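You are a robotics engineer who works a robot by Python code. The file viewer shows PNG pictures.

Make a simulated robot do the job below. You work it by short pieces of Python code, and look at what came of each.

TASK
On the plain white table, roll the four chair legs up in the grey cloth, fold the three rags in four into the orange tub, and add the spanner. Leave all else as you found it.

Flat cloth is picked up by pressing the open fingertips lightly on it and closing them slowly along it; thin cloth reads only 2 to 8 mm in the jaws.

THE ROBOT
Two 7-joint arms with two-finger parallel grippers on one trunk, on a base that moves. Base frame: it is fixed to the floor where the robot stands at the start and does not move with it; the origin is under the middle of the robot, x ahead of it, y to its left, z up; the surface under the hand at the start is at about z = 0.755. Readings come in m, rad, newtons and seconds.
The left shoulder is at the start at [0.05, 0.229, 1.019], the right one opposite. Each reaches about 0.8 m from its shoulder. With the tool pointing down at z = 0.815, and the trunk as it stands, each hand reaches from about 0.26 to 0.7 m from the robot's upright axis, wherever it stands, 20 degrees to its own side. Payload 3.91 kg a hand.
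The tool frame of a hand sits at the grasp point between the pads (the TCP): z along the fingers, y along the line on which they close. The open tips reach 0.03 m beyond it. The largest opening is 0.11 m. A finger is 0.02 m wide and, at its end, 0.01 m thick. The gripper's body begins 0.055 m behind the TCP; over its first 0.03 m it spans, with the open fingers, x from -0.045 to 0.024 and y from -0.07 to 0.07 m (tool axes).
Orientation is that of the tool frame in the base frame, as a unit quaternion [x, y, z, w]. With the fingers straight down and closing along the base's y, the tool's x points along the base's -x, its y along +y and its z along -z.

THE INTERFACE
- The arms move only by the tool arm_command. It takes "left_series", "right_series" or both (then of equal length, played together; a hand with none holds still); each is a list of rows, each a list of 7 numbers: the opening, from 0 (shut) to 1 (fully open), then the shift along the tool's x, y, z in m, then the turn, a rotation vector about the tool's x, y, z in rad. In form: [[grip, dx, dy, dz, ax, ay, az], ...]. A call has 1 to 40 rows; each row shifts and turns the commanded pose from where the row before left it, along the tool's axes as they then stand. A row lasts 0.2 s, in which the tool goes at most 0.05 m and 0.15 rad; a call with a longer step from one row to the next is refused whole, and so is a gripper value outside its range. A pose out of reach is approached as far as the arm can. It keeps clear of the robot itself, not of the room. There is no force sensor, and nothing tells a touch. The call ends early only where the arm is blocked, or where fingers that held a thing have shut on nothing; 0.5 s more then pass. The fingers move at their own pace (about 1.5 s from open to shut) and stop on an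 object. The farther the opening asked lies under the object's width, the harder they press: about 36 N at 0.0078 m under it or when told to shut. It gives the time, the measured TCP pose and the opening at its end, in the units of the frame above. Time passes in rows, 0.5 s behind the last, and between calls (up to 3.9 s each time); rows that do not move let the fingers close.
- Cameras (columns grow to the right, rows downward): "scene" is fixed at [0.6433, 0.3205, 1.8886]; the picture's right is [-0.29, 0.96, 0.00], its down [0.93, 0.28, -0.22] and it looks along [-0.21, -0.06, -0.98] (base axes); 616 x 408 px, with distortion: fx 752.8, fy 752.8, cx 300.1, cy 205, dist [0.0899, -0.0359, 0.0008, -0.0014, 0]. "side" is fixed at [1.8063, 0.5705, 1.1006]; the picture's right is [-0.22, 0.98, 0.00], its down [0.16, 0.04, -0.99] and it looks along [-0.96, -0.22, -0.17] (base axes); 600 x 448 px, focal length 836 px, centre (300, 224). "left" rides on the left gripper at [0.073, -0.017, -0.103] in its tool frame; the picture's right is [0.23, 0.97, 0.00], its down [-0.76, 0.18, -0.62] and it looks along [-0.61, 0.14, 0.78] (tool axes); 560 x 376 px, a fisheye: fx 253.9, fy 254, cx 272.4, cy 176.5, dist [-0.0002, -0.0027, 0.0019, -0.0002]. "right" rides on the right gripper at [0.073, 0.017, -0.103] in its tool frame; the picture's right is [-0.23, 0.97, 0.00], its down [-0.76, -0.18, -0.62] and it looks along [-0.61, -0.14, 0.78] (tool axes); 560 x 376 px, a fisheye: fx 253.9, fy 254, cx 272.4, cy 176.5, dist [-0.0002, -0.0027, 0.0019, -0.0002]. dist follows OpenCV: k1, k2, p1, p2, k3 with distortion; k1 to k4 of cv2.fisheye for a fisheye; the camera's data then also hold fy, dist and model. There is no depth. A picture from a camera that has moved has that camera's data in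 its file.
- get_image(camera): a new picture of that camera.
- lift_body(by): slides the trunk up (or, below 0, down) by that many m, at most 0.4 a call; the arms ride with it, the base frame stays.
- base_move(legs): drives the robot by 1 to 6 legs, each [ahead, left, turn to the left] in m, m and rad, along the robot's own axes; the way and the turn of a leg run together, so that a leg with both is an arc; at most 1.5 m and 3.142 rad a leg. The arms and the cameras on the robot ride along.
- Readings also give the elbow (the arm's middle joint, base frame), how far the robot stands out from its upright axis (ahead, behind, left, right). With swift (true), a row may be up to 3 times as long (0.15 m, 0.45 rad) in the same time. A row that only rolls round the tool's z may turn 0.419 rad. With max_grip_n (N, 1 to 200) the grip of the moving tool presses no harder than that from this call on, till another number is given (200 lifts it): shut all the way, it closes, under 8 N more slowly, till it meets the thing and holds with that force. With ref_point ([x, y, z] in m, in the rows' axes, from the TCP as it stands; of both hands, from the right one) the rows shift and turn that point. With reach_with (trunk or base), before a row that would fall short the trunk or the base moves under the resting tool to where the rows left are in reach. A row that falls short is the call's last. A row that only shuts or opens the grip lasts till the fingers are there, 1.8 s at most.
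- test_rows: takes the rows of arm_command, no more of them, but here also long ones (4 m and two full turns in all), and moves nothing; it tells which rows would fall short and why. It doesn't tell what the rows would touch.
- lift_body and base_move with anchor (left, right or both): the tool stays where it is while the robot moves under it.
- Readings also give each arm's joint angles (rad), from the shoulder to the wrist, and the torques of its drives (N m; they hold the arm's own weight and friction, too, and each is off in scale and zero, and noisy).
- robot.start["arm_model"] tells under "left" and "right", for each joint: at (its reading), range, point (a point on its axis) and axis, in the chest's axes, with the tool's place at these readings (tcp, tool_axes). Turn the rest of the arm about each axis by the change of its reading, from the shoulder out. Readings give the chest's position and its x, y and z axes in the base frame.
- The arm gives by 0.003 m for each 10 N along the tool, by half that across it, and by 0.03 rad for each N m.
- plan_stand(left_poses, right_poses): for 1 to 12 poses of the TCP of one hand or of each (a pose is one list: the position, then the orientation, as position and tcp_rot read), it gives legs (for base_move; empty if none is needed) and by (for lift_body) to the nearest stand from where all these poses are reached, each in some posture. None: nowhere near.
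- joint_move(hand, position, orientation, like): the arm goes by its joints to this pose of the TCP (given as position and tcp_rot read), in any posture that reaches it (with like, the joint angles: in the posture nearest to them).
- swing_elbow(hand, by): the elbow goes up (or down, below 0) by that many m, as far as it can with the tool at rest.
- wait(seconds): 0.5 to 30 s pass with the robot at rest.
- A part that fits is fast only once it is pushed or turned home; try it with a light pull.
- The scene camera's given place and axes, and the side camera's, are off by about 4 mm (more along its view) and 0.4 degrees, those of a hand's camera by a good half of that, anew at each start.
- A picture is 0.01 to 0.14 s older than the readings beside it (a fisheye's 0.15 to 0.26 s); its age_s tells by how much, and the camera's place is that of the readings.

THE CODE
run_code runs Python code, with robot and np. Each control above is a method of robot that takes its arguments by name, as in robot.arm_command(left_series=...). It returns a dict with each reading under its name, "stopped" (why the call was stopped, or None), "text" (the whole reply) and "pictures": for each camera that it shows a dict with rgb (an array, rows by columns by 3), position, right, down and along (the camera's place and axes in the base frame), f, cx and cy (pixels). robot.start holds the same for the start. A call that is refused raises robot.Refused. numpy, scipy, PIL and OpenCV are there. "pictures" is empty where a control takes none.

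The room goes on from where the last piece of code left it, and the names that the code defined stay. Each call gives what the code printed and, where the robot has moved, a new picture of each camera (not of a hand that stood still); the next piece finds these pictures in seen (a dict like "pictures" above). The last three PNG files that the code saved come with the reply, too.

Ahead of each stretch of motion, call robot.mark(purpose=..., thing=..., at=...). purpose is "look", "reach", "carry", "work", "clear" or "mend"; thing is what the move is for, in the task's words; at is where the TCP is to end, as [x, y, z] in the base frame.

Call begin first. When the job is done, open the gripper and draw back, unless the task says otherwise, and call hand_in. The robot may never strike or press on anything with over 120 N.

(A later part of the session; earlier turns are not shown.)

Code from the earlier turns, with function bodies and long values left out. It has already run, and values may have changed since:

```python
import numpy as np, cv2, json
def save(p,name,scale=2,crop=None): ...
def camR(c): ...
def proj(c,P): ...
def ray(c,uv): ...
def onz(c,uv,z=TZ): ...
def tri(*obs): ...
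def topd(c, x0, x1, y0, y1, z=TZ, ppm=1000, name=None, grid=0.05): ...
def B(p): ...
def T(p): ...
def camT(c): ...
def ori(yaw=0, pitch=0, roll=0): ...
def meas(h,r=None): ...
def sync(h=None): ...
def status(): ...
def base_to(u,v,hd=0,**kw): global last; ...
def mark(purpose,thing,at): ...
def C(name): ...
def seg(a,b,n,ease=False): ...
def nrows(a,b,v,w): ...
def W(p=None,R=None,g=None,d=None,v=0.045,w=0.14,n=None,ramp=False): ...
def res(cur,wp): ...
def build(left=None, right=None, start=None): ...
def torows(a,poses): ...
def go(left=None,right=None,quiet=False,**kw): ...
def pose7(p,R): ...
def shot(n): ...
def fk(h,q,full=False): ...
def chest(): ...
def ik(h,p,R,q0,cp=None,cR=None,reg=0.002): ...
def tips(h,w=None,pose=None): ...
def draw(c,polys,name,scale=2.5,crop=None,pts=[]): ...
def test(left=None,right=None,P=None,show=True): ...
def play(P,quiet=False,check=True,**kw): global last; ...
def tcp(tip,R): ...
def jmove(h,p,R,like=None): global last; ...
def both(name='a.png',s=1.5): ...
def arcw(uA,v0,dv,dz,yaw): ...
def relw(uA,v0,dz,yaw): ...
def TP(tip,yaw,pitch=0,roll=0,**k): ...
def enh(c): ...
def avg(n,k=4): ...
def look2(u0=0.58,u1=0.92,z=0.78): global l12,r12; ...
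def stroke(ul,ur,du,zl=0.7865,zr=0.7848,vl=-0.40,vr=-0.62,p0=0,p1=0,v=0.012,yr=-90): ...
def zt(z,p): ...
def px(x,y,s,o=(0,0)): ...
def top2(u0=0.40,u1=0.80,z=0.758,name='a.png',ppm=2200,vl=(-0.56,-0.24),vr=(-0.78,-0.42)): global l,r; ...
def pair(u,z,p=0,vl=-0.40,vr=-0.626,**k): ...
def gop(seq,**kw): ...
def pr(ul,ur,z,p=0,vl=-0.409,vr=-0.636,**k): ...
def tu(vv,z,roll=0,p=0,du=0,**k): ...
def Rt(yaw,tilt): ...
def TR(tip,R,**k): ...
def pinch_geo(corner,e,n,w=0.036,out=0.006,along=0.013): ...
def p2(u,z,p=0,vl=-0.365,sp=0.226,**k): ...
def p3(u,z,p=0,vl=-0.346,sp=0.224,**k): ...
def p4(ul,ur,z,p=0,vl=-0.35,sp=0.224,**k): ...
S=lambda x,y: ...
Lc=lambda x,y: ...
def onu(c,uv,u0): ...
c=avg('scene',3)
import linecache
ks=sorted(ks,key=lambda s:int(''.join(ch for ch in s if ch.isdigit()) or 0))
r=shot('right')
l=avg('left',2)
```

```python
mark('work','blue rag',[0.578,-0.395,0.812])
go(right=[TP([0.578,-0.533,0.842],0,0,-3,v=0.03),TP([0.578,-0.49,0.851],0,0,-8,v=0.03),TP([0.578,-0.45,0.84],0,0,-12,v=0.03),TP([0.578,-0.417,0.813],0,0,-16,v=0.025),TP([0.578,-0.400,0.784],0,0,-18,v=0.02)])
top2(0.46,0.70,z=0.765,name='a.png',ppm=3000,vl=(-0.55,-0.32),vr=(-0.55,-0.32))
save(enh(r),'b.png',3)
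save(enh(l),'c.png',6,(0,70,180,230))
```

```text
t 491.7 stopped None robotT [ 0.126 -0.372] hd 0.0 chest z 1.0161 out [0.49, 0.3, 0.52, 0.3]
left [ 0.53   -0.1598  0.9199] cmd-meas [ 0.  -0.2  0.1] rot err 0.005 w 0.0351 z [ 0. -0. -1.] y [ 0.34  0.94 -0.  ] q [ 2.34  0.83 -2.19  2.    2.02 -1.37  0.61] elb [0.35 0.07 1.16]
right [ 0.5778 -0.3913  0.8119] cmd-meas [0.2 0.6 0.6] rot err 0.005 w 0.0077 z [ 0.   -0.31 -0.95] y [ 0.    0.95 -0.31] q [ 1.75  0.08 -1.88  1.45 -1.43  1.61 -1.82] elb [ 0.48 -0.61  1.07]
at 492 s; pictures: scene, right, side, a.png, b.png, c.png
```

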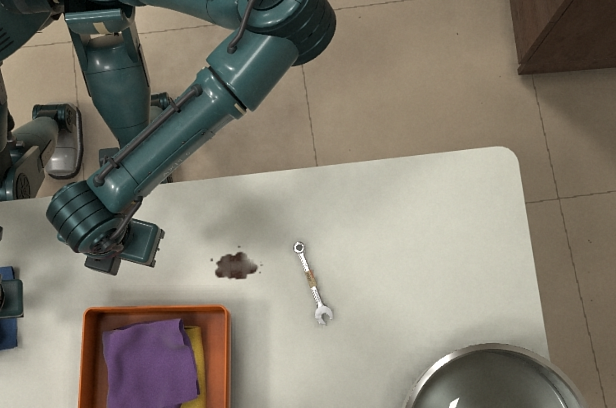

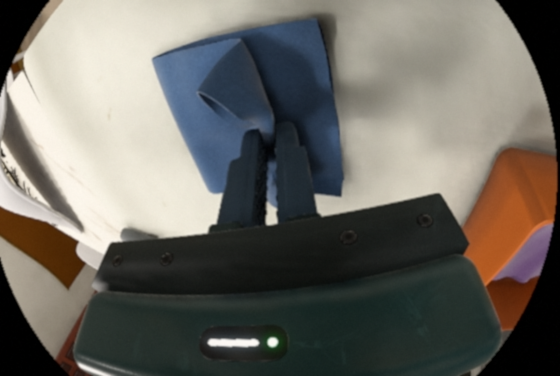

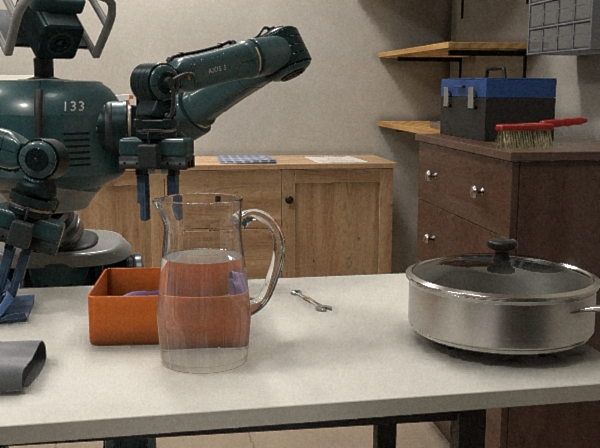

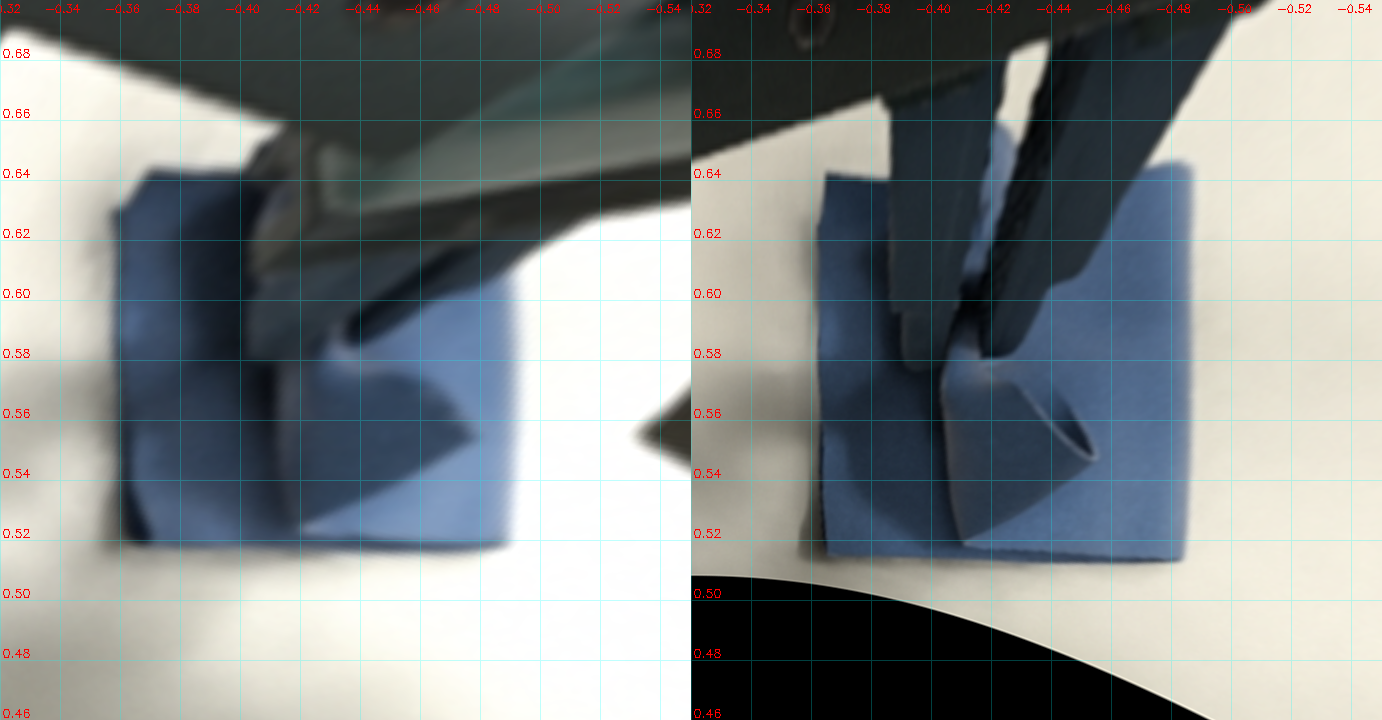

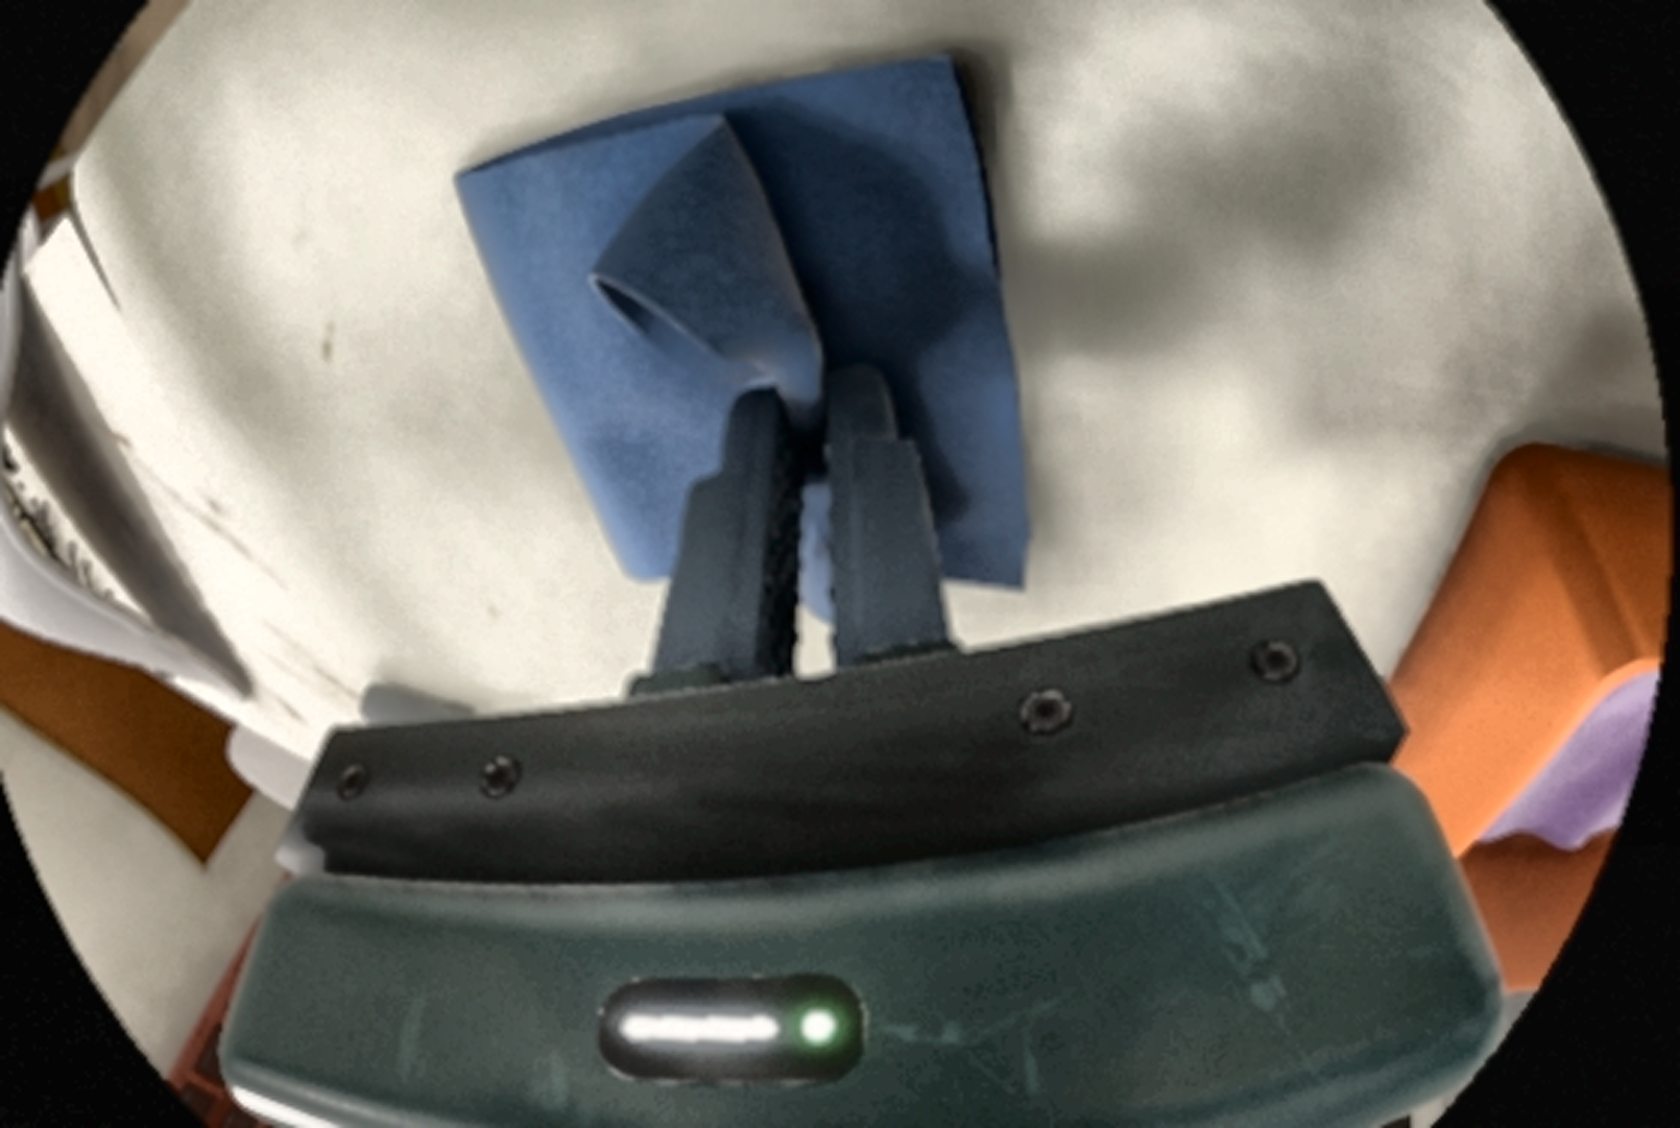

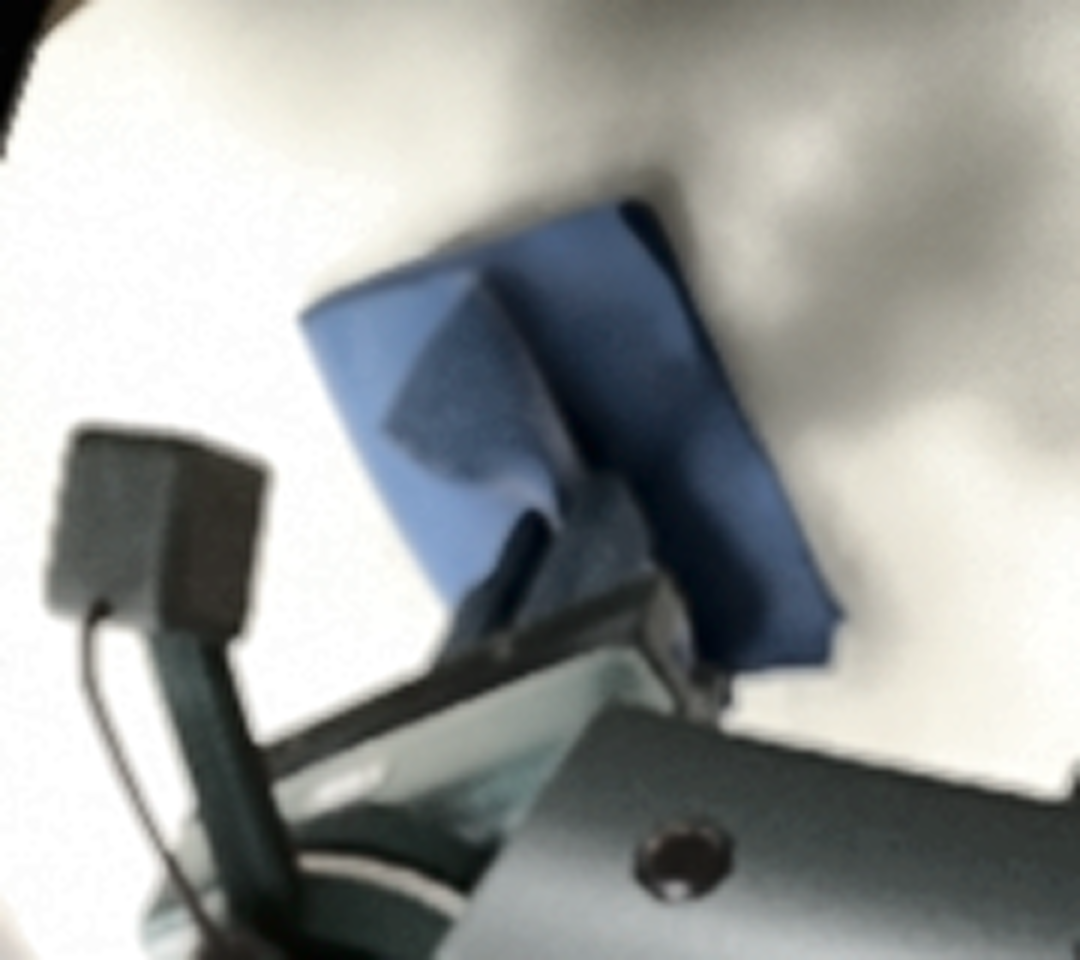

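```python
print(tri((l,px(385,430,6,(0,70))),(r,px(595,277,3,(0,0)))))
mark('clear','blue rag',[0.578,-0.36,0.80])
go(right=[TP([0.578,-0.399,0.777],0,0,-15,v=0.015),TP([0.578,-0.386,0.773],0,0,-9,g=0.03/0.11,n=3,ramp=True),TP([0.578,-0.366,0.771],0,0,-3,v=0.01)])
top2(0.46,0.70,z=0.765,name='a.png',ppm=3000,vl=(-0.55,-0.32),vr=(-0.55,-0.32))
save(enh(r),'b.png',3)
```

```text
(array([ 0.53465282, -0.41650237,  0.81156186]), [0.0017268401077035773, 0.0017268569412350909])
t 493.3 stopped None robotT [ 0.126 -0.372] hd 0.0 chest z 1.0161 out [0.49, 0.3, 0.52, 0.32]
left [ 0.53   -0.1597  0.9198] cmd-meas [-0.  -0.3  0.2] rot err 0.005 w 0.0351 z [ 0. -0. -1.] y [ 0.34  0.94 -0.  ] q [ 2.33  0.83 -2.19  2.    2.02 -1.37  0.61] elb [0.35 0.07 1.16]
right [ 0.5777 -0.3641  0.8006] cmd-meas [ 0.3 -0.3  0.4] rot err 0.004 w 0.0297 z [ 0.   -0.06 -1.  ] y [ 0.    1.   -0.06] q [ 1.69  0.16 -1.8   1.51 -1.45  1.42 -1.82] elb [ 0.48 -0.63  1.05]
at 493 s; pictures: scene, right, side, a.png, b.png
```

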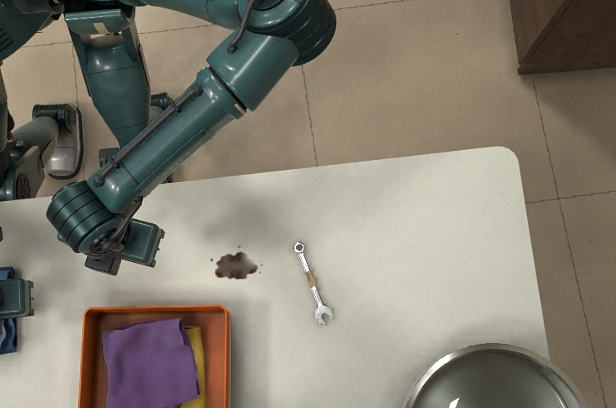

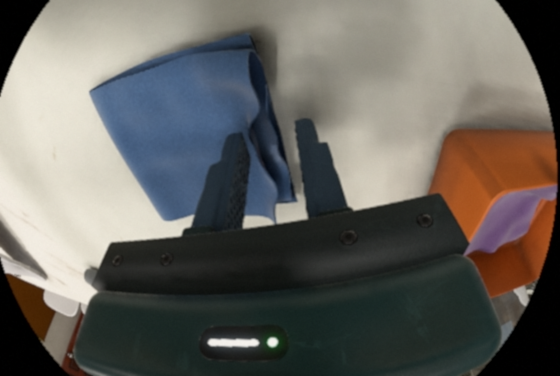

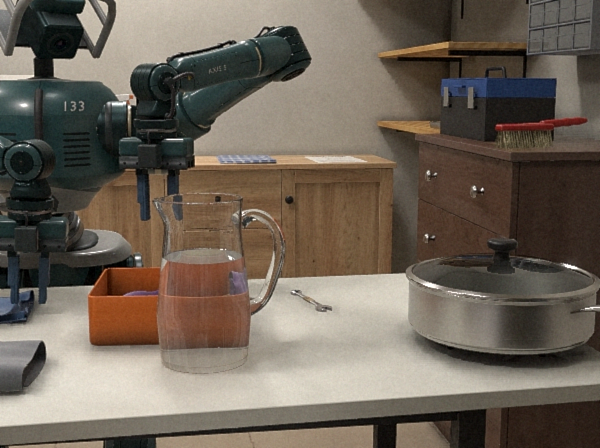

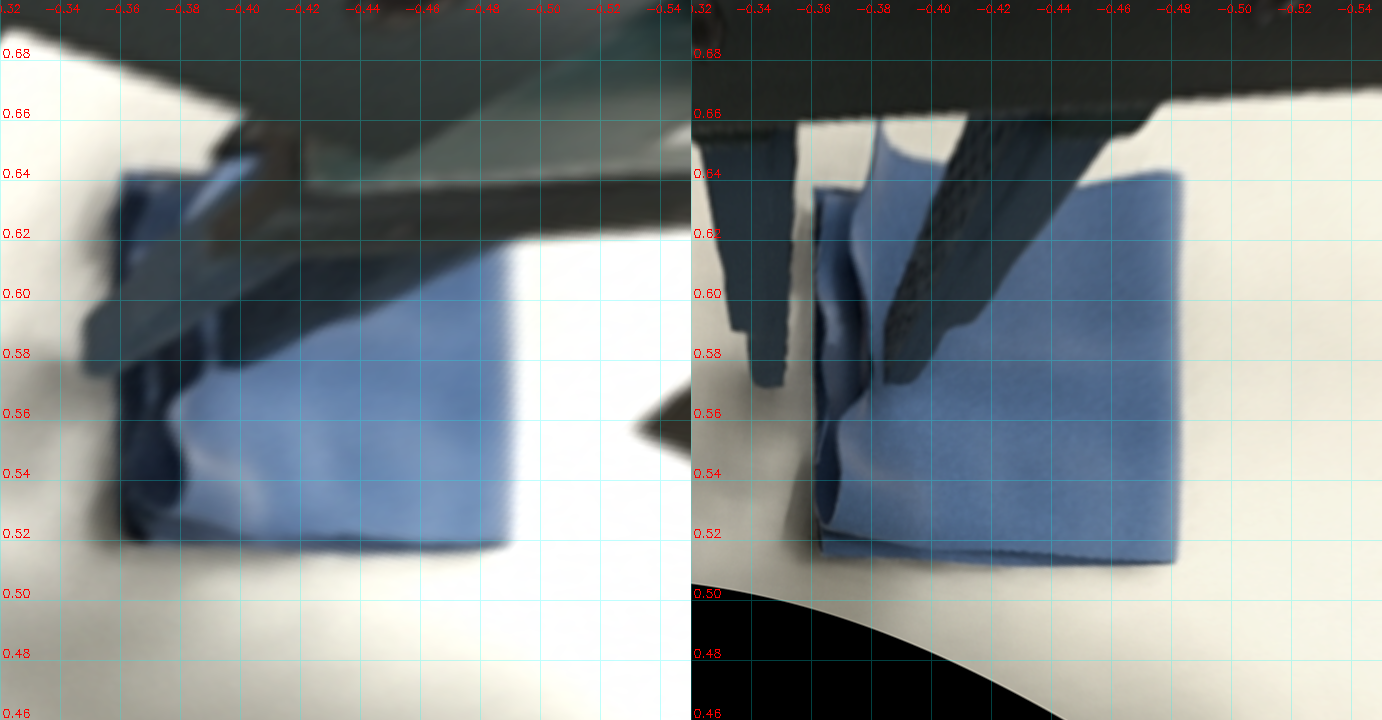

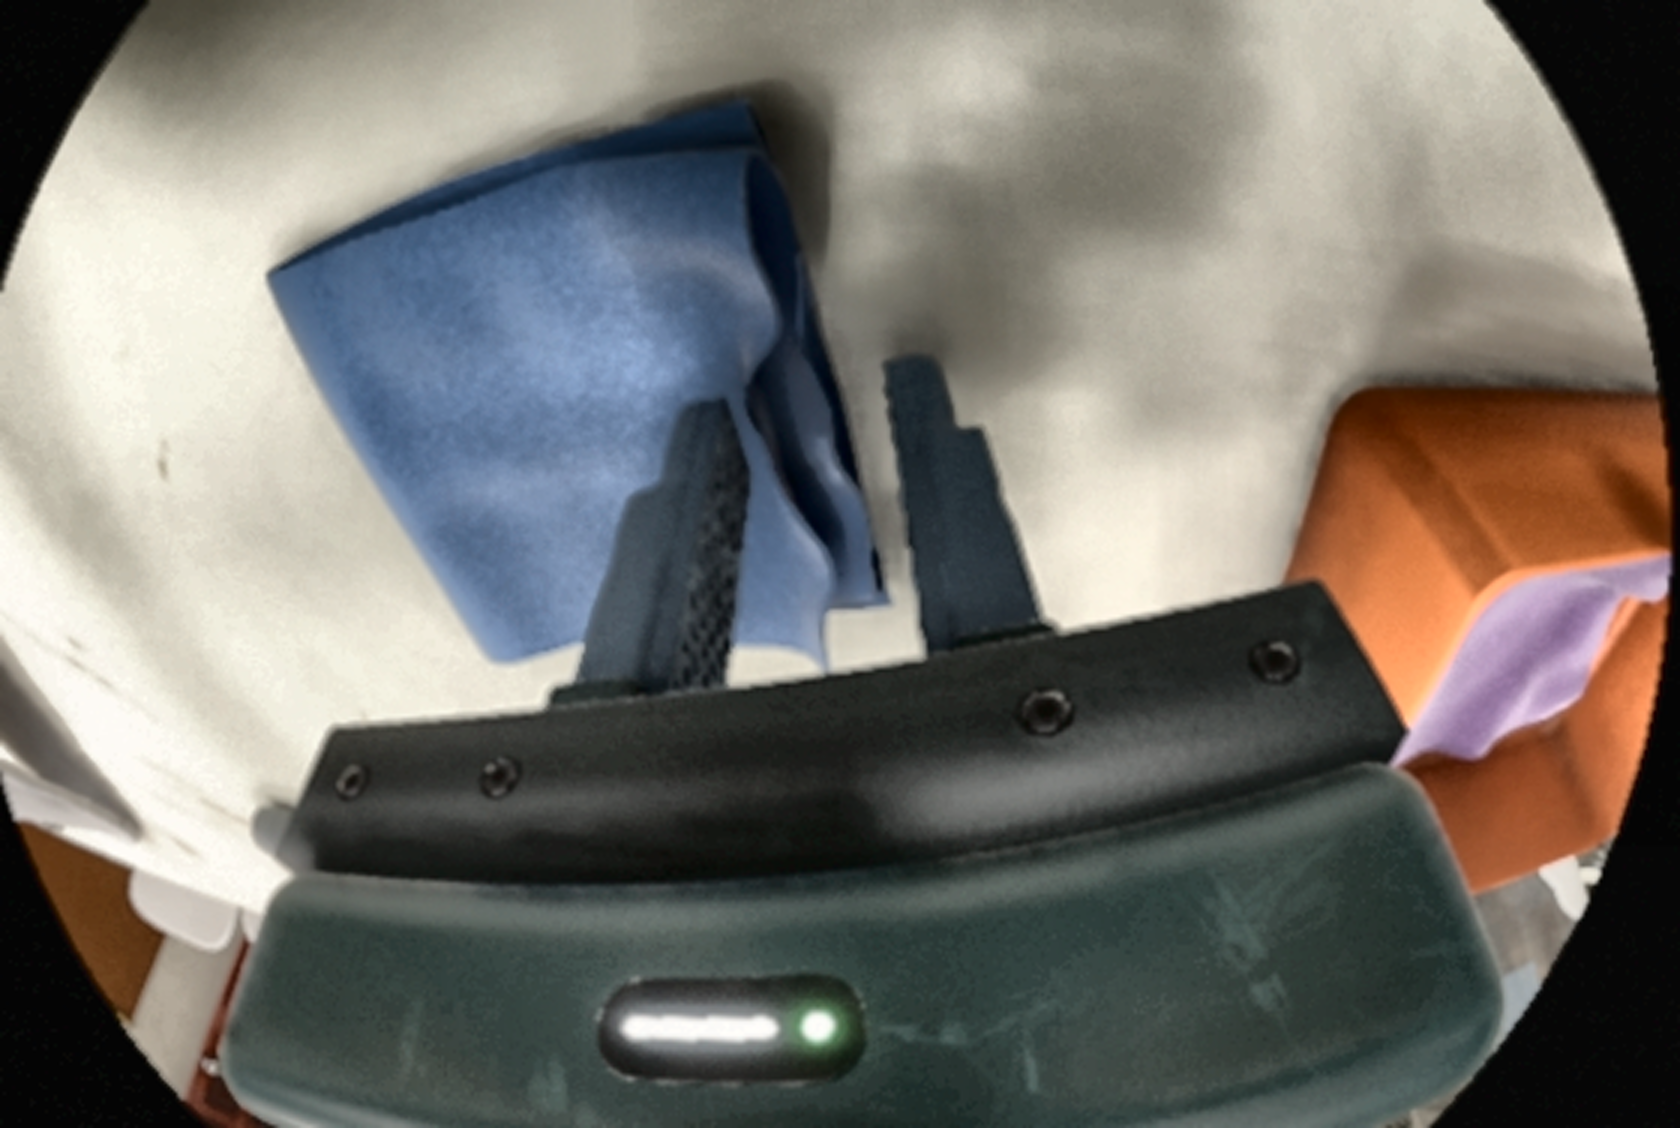

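```python
mark('clear','blue rag',[0.52,-0.66,0.90])
Rw=[TP([0.578,-0.350,0.774],0,0,0,v=0.009),TP([0.577,-0.346,0.80],0,0,0,v=0.02),TP([0.57,-0.39,0.85],0,0,0,v=0.035),TP([0.54,-0.56,0.87],0,0,5),TP([0.50,-0.70,0.87],0,0,10)]
Lw=[TP([0.55,-0.30,0.88],-10,g=0.033/0.11),TP([0.572,-0.44,0.84],-2,0,2),TP([0.578,-0.468,0.80],0,0,3,v=0.025)]
test(Lw,None)
go(right=Rw[:4],quiet=True)
mark('reach','blue rag',[0.578,-0.468,0.83])
go(Lw,[TP([0.51,-0.66,0.87],0,0,8),TP([0.49,-0.71,0.87],0,0,11),W()])
top2(0.46,0.70,z=0.764,name='a.png',ppm=3000,vl=(-0.55,-0.32),vr=(-0.55,-0.32))
save(enh(l),'b.png',3)
save(enh(avg('side',3)),'c.png',10,(0,260,80,335))
```

```text
10 rows: left hand would fall short: row 3, 4, 5, 6, 7, 8, 9, 10 (row 3: the arm would meet the other arm; short by 0.006 m and 0.0 rad; the last pose is in reach with the trunk moved by 0.2 m; with reach_with the robot looks for a place from which the rows are in reach)
t 498.3 stopped None robotT [ 0.126 -0.372] hd 0.0 chest z 1.0166 out [0.49, 0.3, 0.3, 0.6]
left [ 0.5771 -0.4689  0.8301] cmd-meas [ 0.9 -0.7 -0.1] rot err 0.005 w 0.032 z [-0.    0.05 -1.  ] y [0.   1.   0.05] q [ 1.96 -0.2  -2.1   1.23  2.16 -1.23  1.2 ] elb [ 0.46 -0.22  1.12]
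right [ 0.4899 -0.7154  0.8991] cmd-meas [ 0.1 -0.3  0.3] rot err 0.003 w 0.0297 z [ 0.    0.19 -0.98] y [-0.    0.98  0.19] q [ 1.86  1.43 -1.65  2.04 -1.28  1.62 -2.51] elb [ 0.24 -0.91  1.03]
at 498 s; pictures: scene, right, left, side, a.png, b.png, c.png
```

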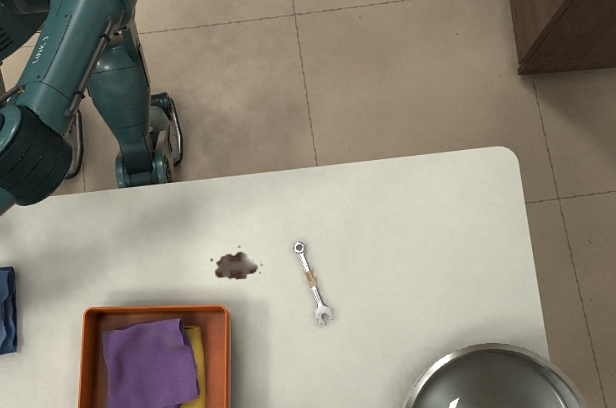

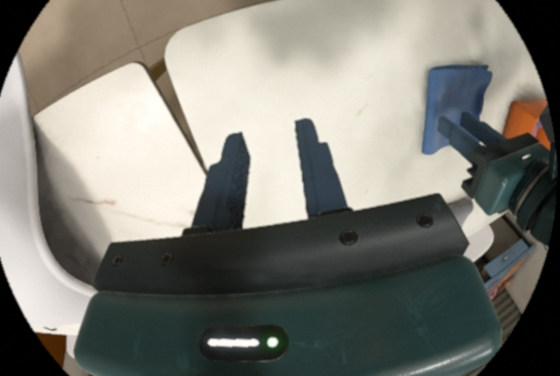

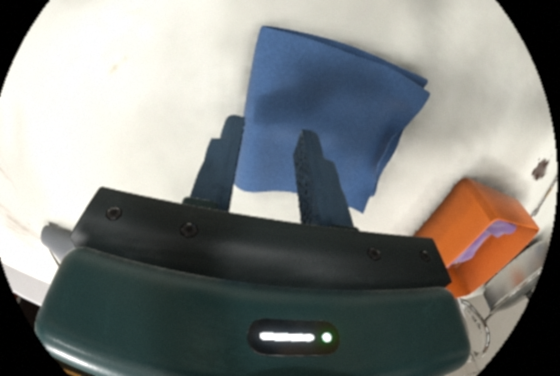

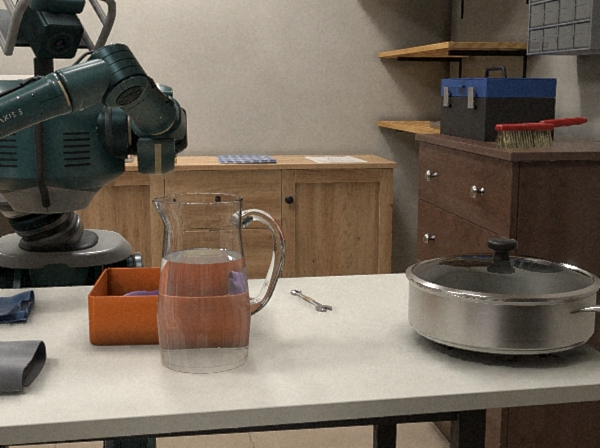

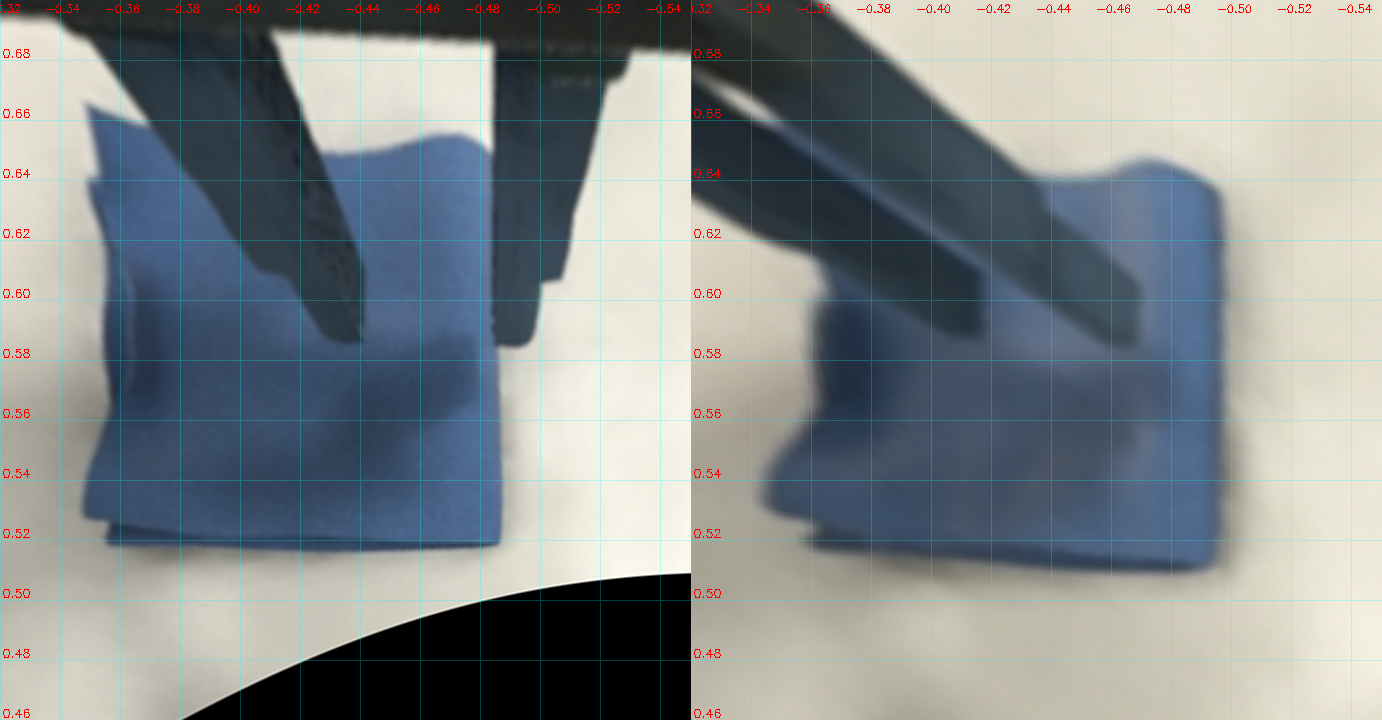

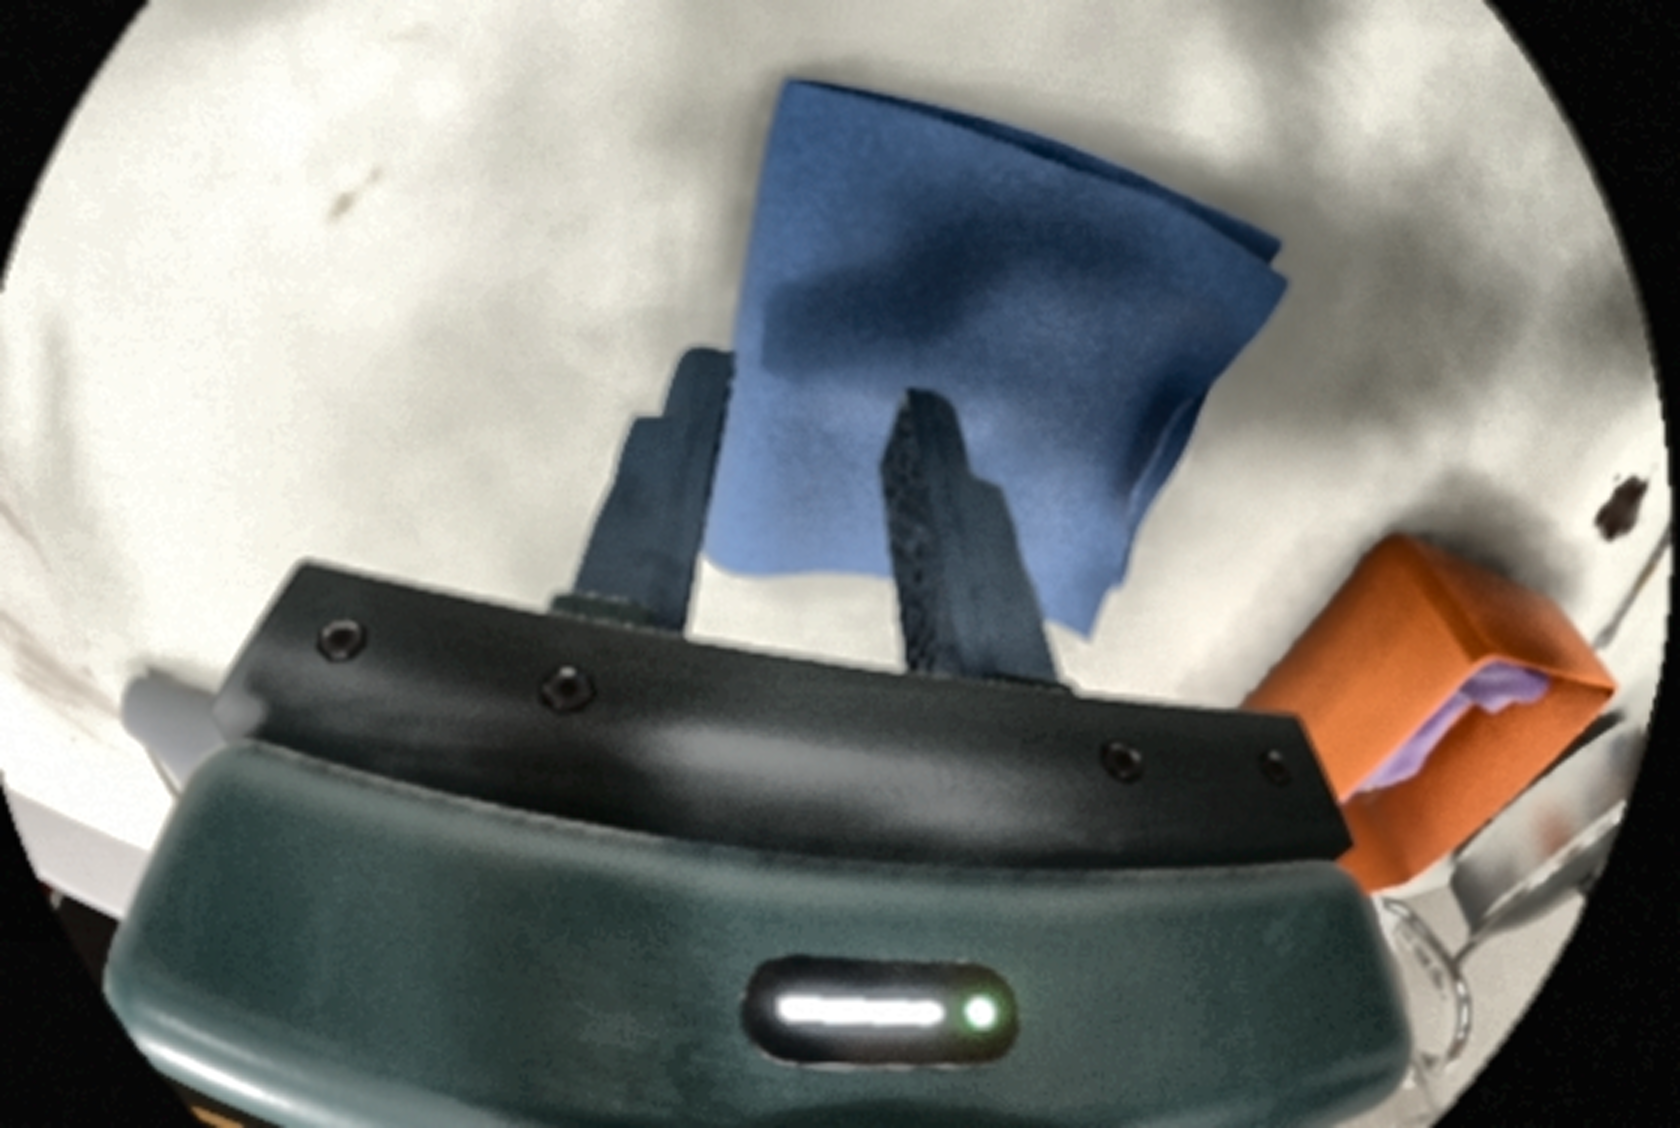

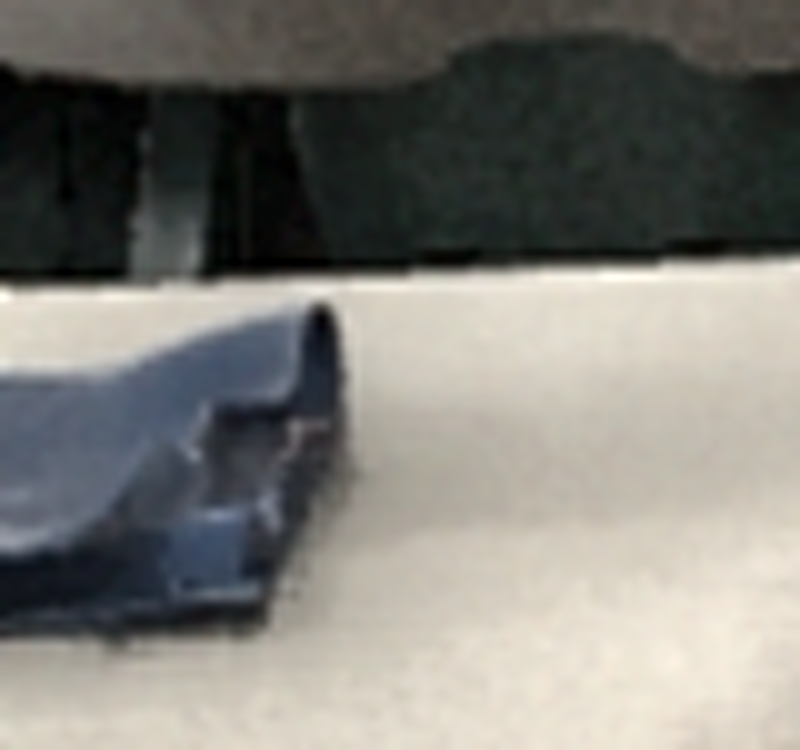

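```python
mark('reach','blue rag',[0.58,-0.466,0.788])
go([TP([0.580,-0.4745,0.78],-1,0,3,g=0.033/0.11,v=0.018),TP([0.580,-0.4745,0.768],-1,0,3,v=0.012),TP([0.580,-0.4745,0.7577],-1,0,3,v=0.006)])
l=shot('left'); save(l,'a.png',4,(130,0,430,230))
go([TP([0.580,-0.4685,0.7577],-1,0,5,g=0.017/0.11,n=3,ramp=True),TP([0.580,-0.4615,0.7582],-1,0,10,g=0,n=3,ramp=True),W(n=2)])
mark('carry','blue rag',[0.58,-0.446,0.84])
go([TP([0.580,-0.4595,0.78],-1,0,9,v=0.012),TP([0.581,-0.446,0.812],-1,0,6,v=0.018)])
l=shot('left'); save(enh(l),'b.png',3)
r=avg('right',3); save(enh(r),'c.png',7,(400,40,540,180))
```

```text
t 499.7 stopped None robotT [ 0.126 -0.372] hd 0.0 chest z 1.0168 out [0.49, 0.3, 0.3, 0.6]
left [ 0.5799 -0.4762  0.7913] cmd-meas [ 0.1  0.2 -3.6] rot err 0.001 w 0.0322 z [ 0.    0.05 -1.  ] y [0.02 1.   0.05] q [ 1.82 -0.21 -2.05  1.18  2.   -1.25  1.23] elb [ 0.47 -0.22  1.08]
right [ 0.4896 -0.7153  0.8995] cmd-meas [ 0.4 -0.4 -0.1] rot err 0.003 w 0.0297 z [ 0.    0.19 -0.98] y [-0.    0.98  0.19] q [ 1.86  1.43 -1.66  2.04 -1.28  1.62 -2.51] elb [ 0.24 -0.91  1.03]
t 501.4 stopped None robotT [ 0.126 -0.372] hd 0.0 chest z 1.016 out [0.49, 0.3, 0.3, 0.6]
left [ 0.5806 -0.4677  0.7921] cmd-meas [-0.6  1.  -4.4] rot err 0.003 w 0.0065 z [ 0.    0.17 -0.98] y [0.02 0.98 0.17] q [ 1.8  -0.26 -2.05  1.11  1.98 -1.38  1.22] elb [ 0.47 -0.24  1.08]
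right [ 0.4896 -0.7154  0.8995] cmd-meas [ 0.4 -0.3 -0.1] rot err 0.003 w 0.0297 z [ 0.    0.19 -0.98] y [-0.    0.98  0.19] q [ 1.87  1.43 -1.65  2.04 -1.28  1.62 -2.51] elb [ 0.24 -0.91  1.03]
t 502.7 stopped None robotT [ 0.126 -0.372] hd 0.0 chest z 1.016 out [0.49, 0.3, 0.3, 0.6]
left [ 0.5808 -0.4497  0.842 ] cmd-meas [ 0.2  0.5 -0.2] rot err 0.007 w 0.0027 z [-0.    0.11 -0.99] y [0.02 0.99 0.11] q [ 1.9  -0.13 -1.97  1.24  2.   -1.39  1.23] elb [ 0.47 -0.2   1.11]
right [ 0.4899 -0.7156  0.8992] cmd-meas [ 0.1 -0.2  0.2] rot err 0.003 w 0.0297 z [ 0.    0.19 -0.98] y [-0.    0.98  0.19] q [ 1.87  1.43 -1.65  2.04 -1.28  1.62 -2.51] elb [ 0.24 -0.91  1.03]
at 503 s; pictures: scene, left, side, a.png, b.png, c.png
```

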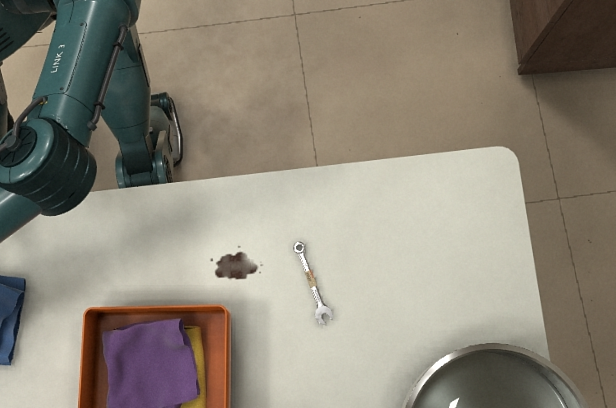

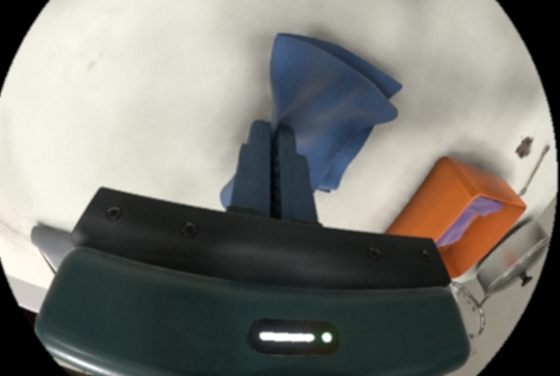

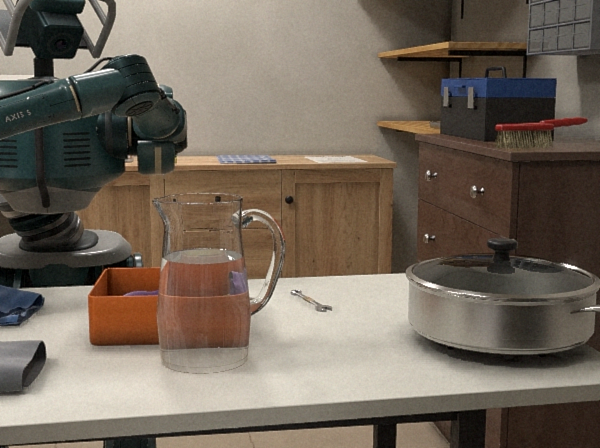

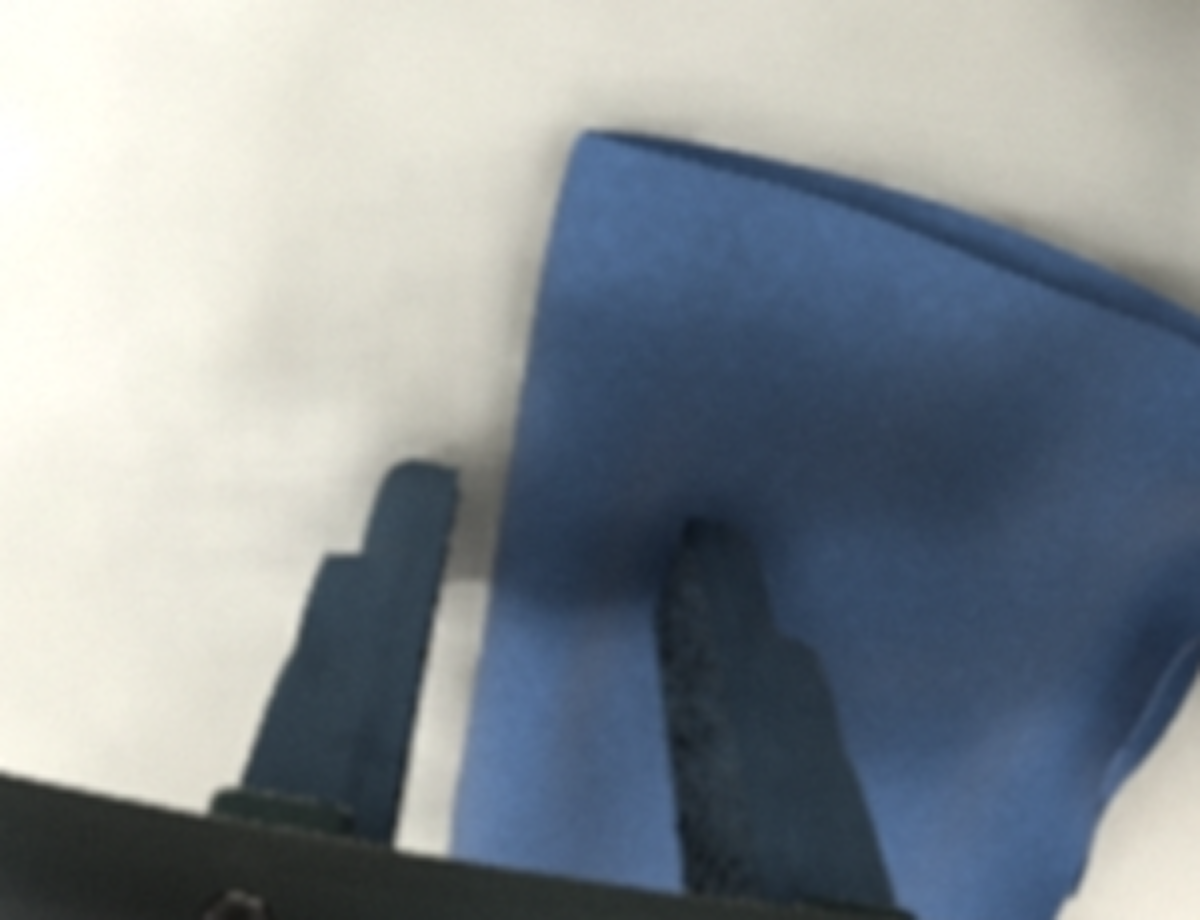

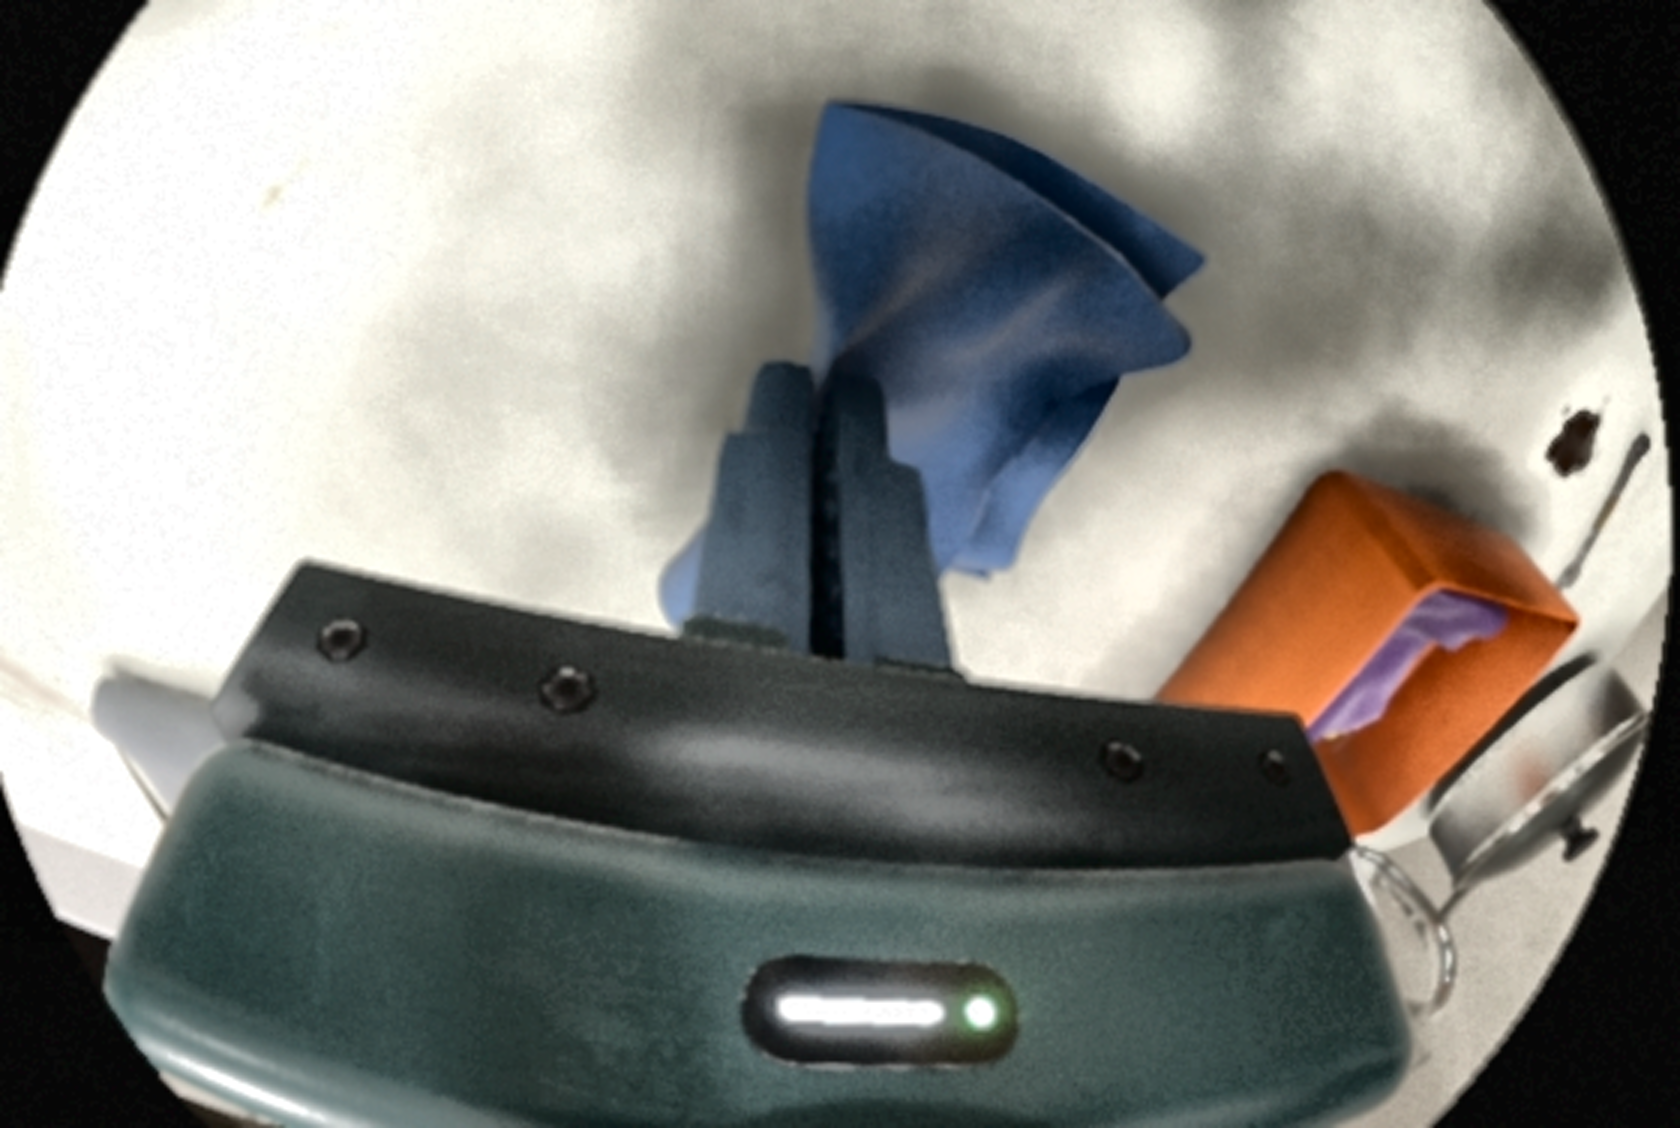

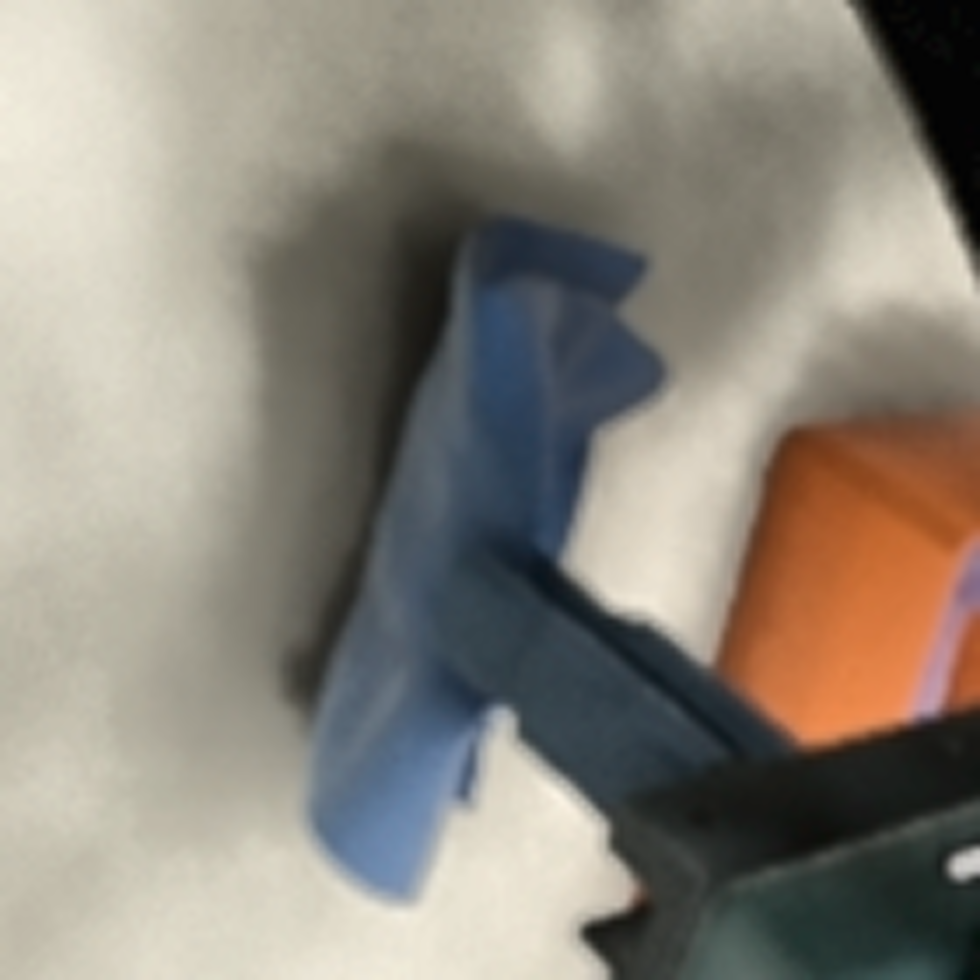

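```python
sd=avg('side',8); save(enh(sd),'a.png',14,(0,270,70,335))
l=avg('left',5); save(enh(l),'b.png',6,(200,20,420,230))
sc=avg('scene',6); save(enh(sc),'c.png',10,(0,265,60,375))
for P in ([0.645,-0.446,0.80],[0.645,-0.40,0.77],[0.645,-0.36,0.757],[0.58,-0.446,0.812]): print(P,((proj(sd,np.array(P))-[0,270]+.5)*14).round())
status()
```

```text
[0.645, -0.446, 0.8] [-481.  350.]
[0.645, -0.4, 0.77] [  4. 610.]
[0.645, -0.36, 0.757] [411. 711.]
[0.58, -0.446, 0.812] [-365.   95.]
t 502.7 stopped None robotT [ 0.126 -0.372] hd 0.0 chest z 1.016 out [0.49, 0.3, 0.3, 0.6]
left [ 0.5808 -0.4497  0.842 ] cmd-meas [ 0.2  0.5 -0.2] rot err 0.007 w 0.0027 z [-0.    0.11 -0.99] y [0.02 0.99 0.11] q [ 1.9  -0.13 -1.97  1.24  2.   -1.39  1.23] elb [ 0.47 -0.2   1.11]
right [ 0.4899 -0.7156  0.8992] cmd-meas [ 0.1 -0.2  0.2] rot err 0.003 w 0.0297 z [ 0.    0.19 -0.98] y [-0.    0.98  0.19] q [ 1.87  1.43 -1.65  2.04 -1.28  1.62 -2.51] elb [ 0.24 -0.91  1.03]
at 503 s; pictures: a.png, b.png, c.png
```

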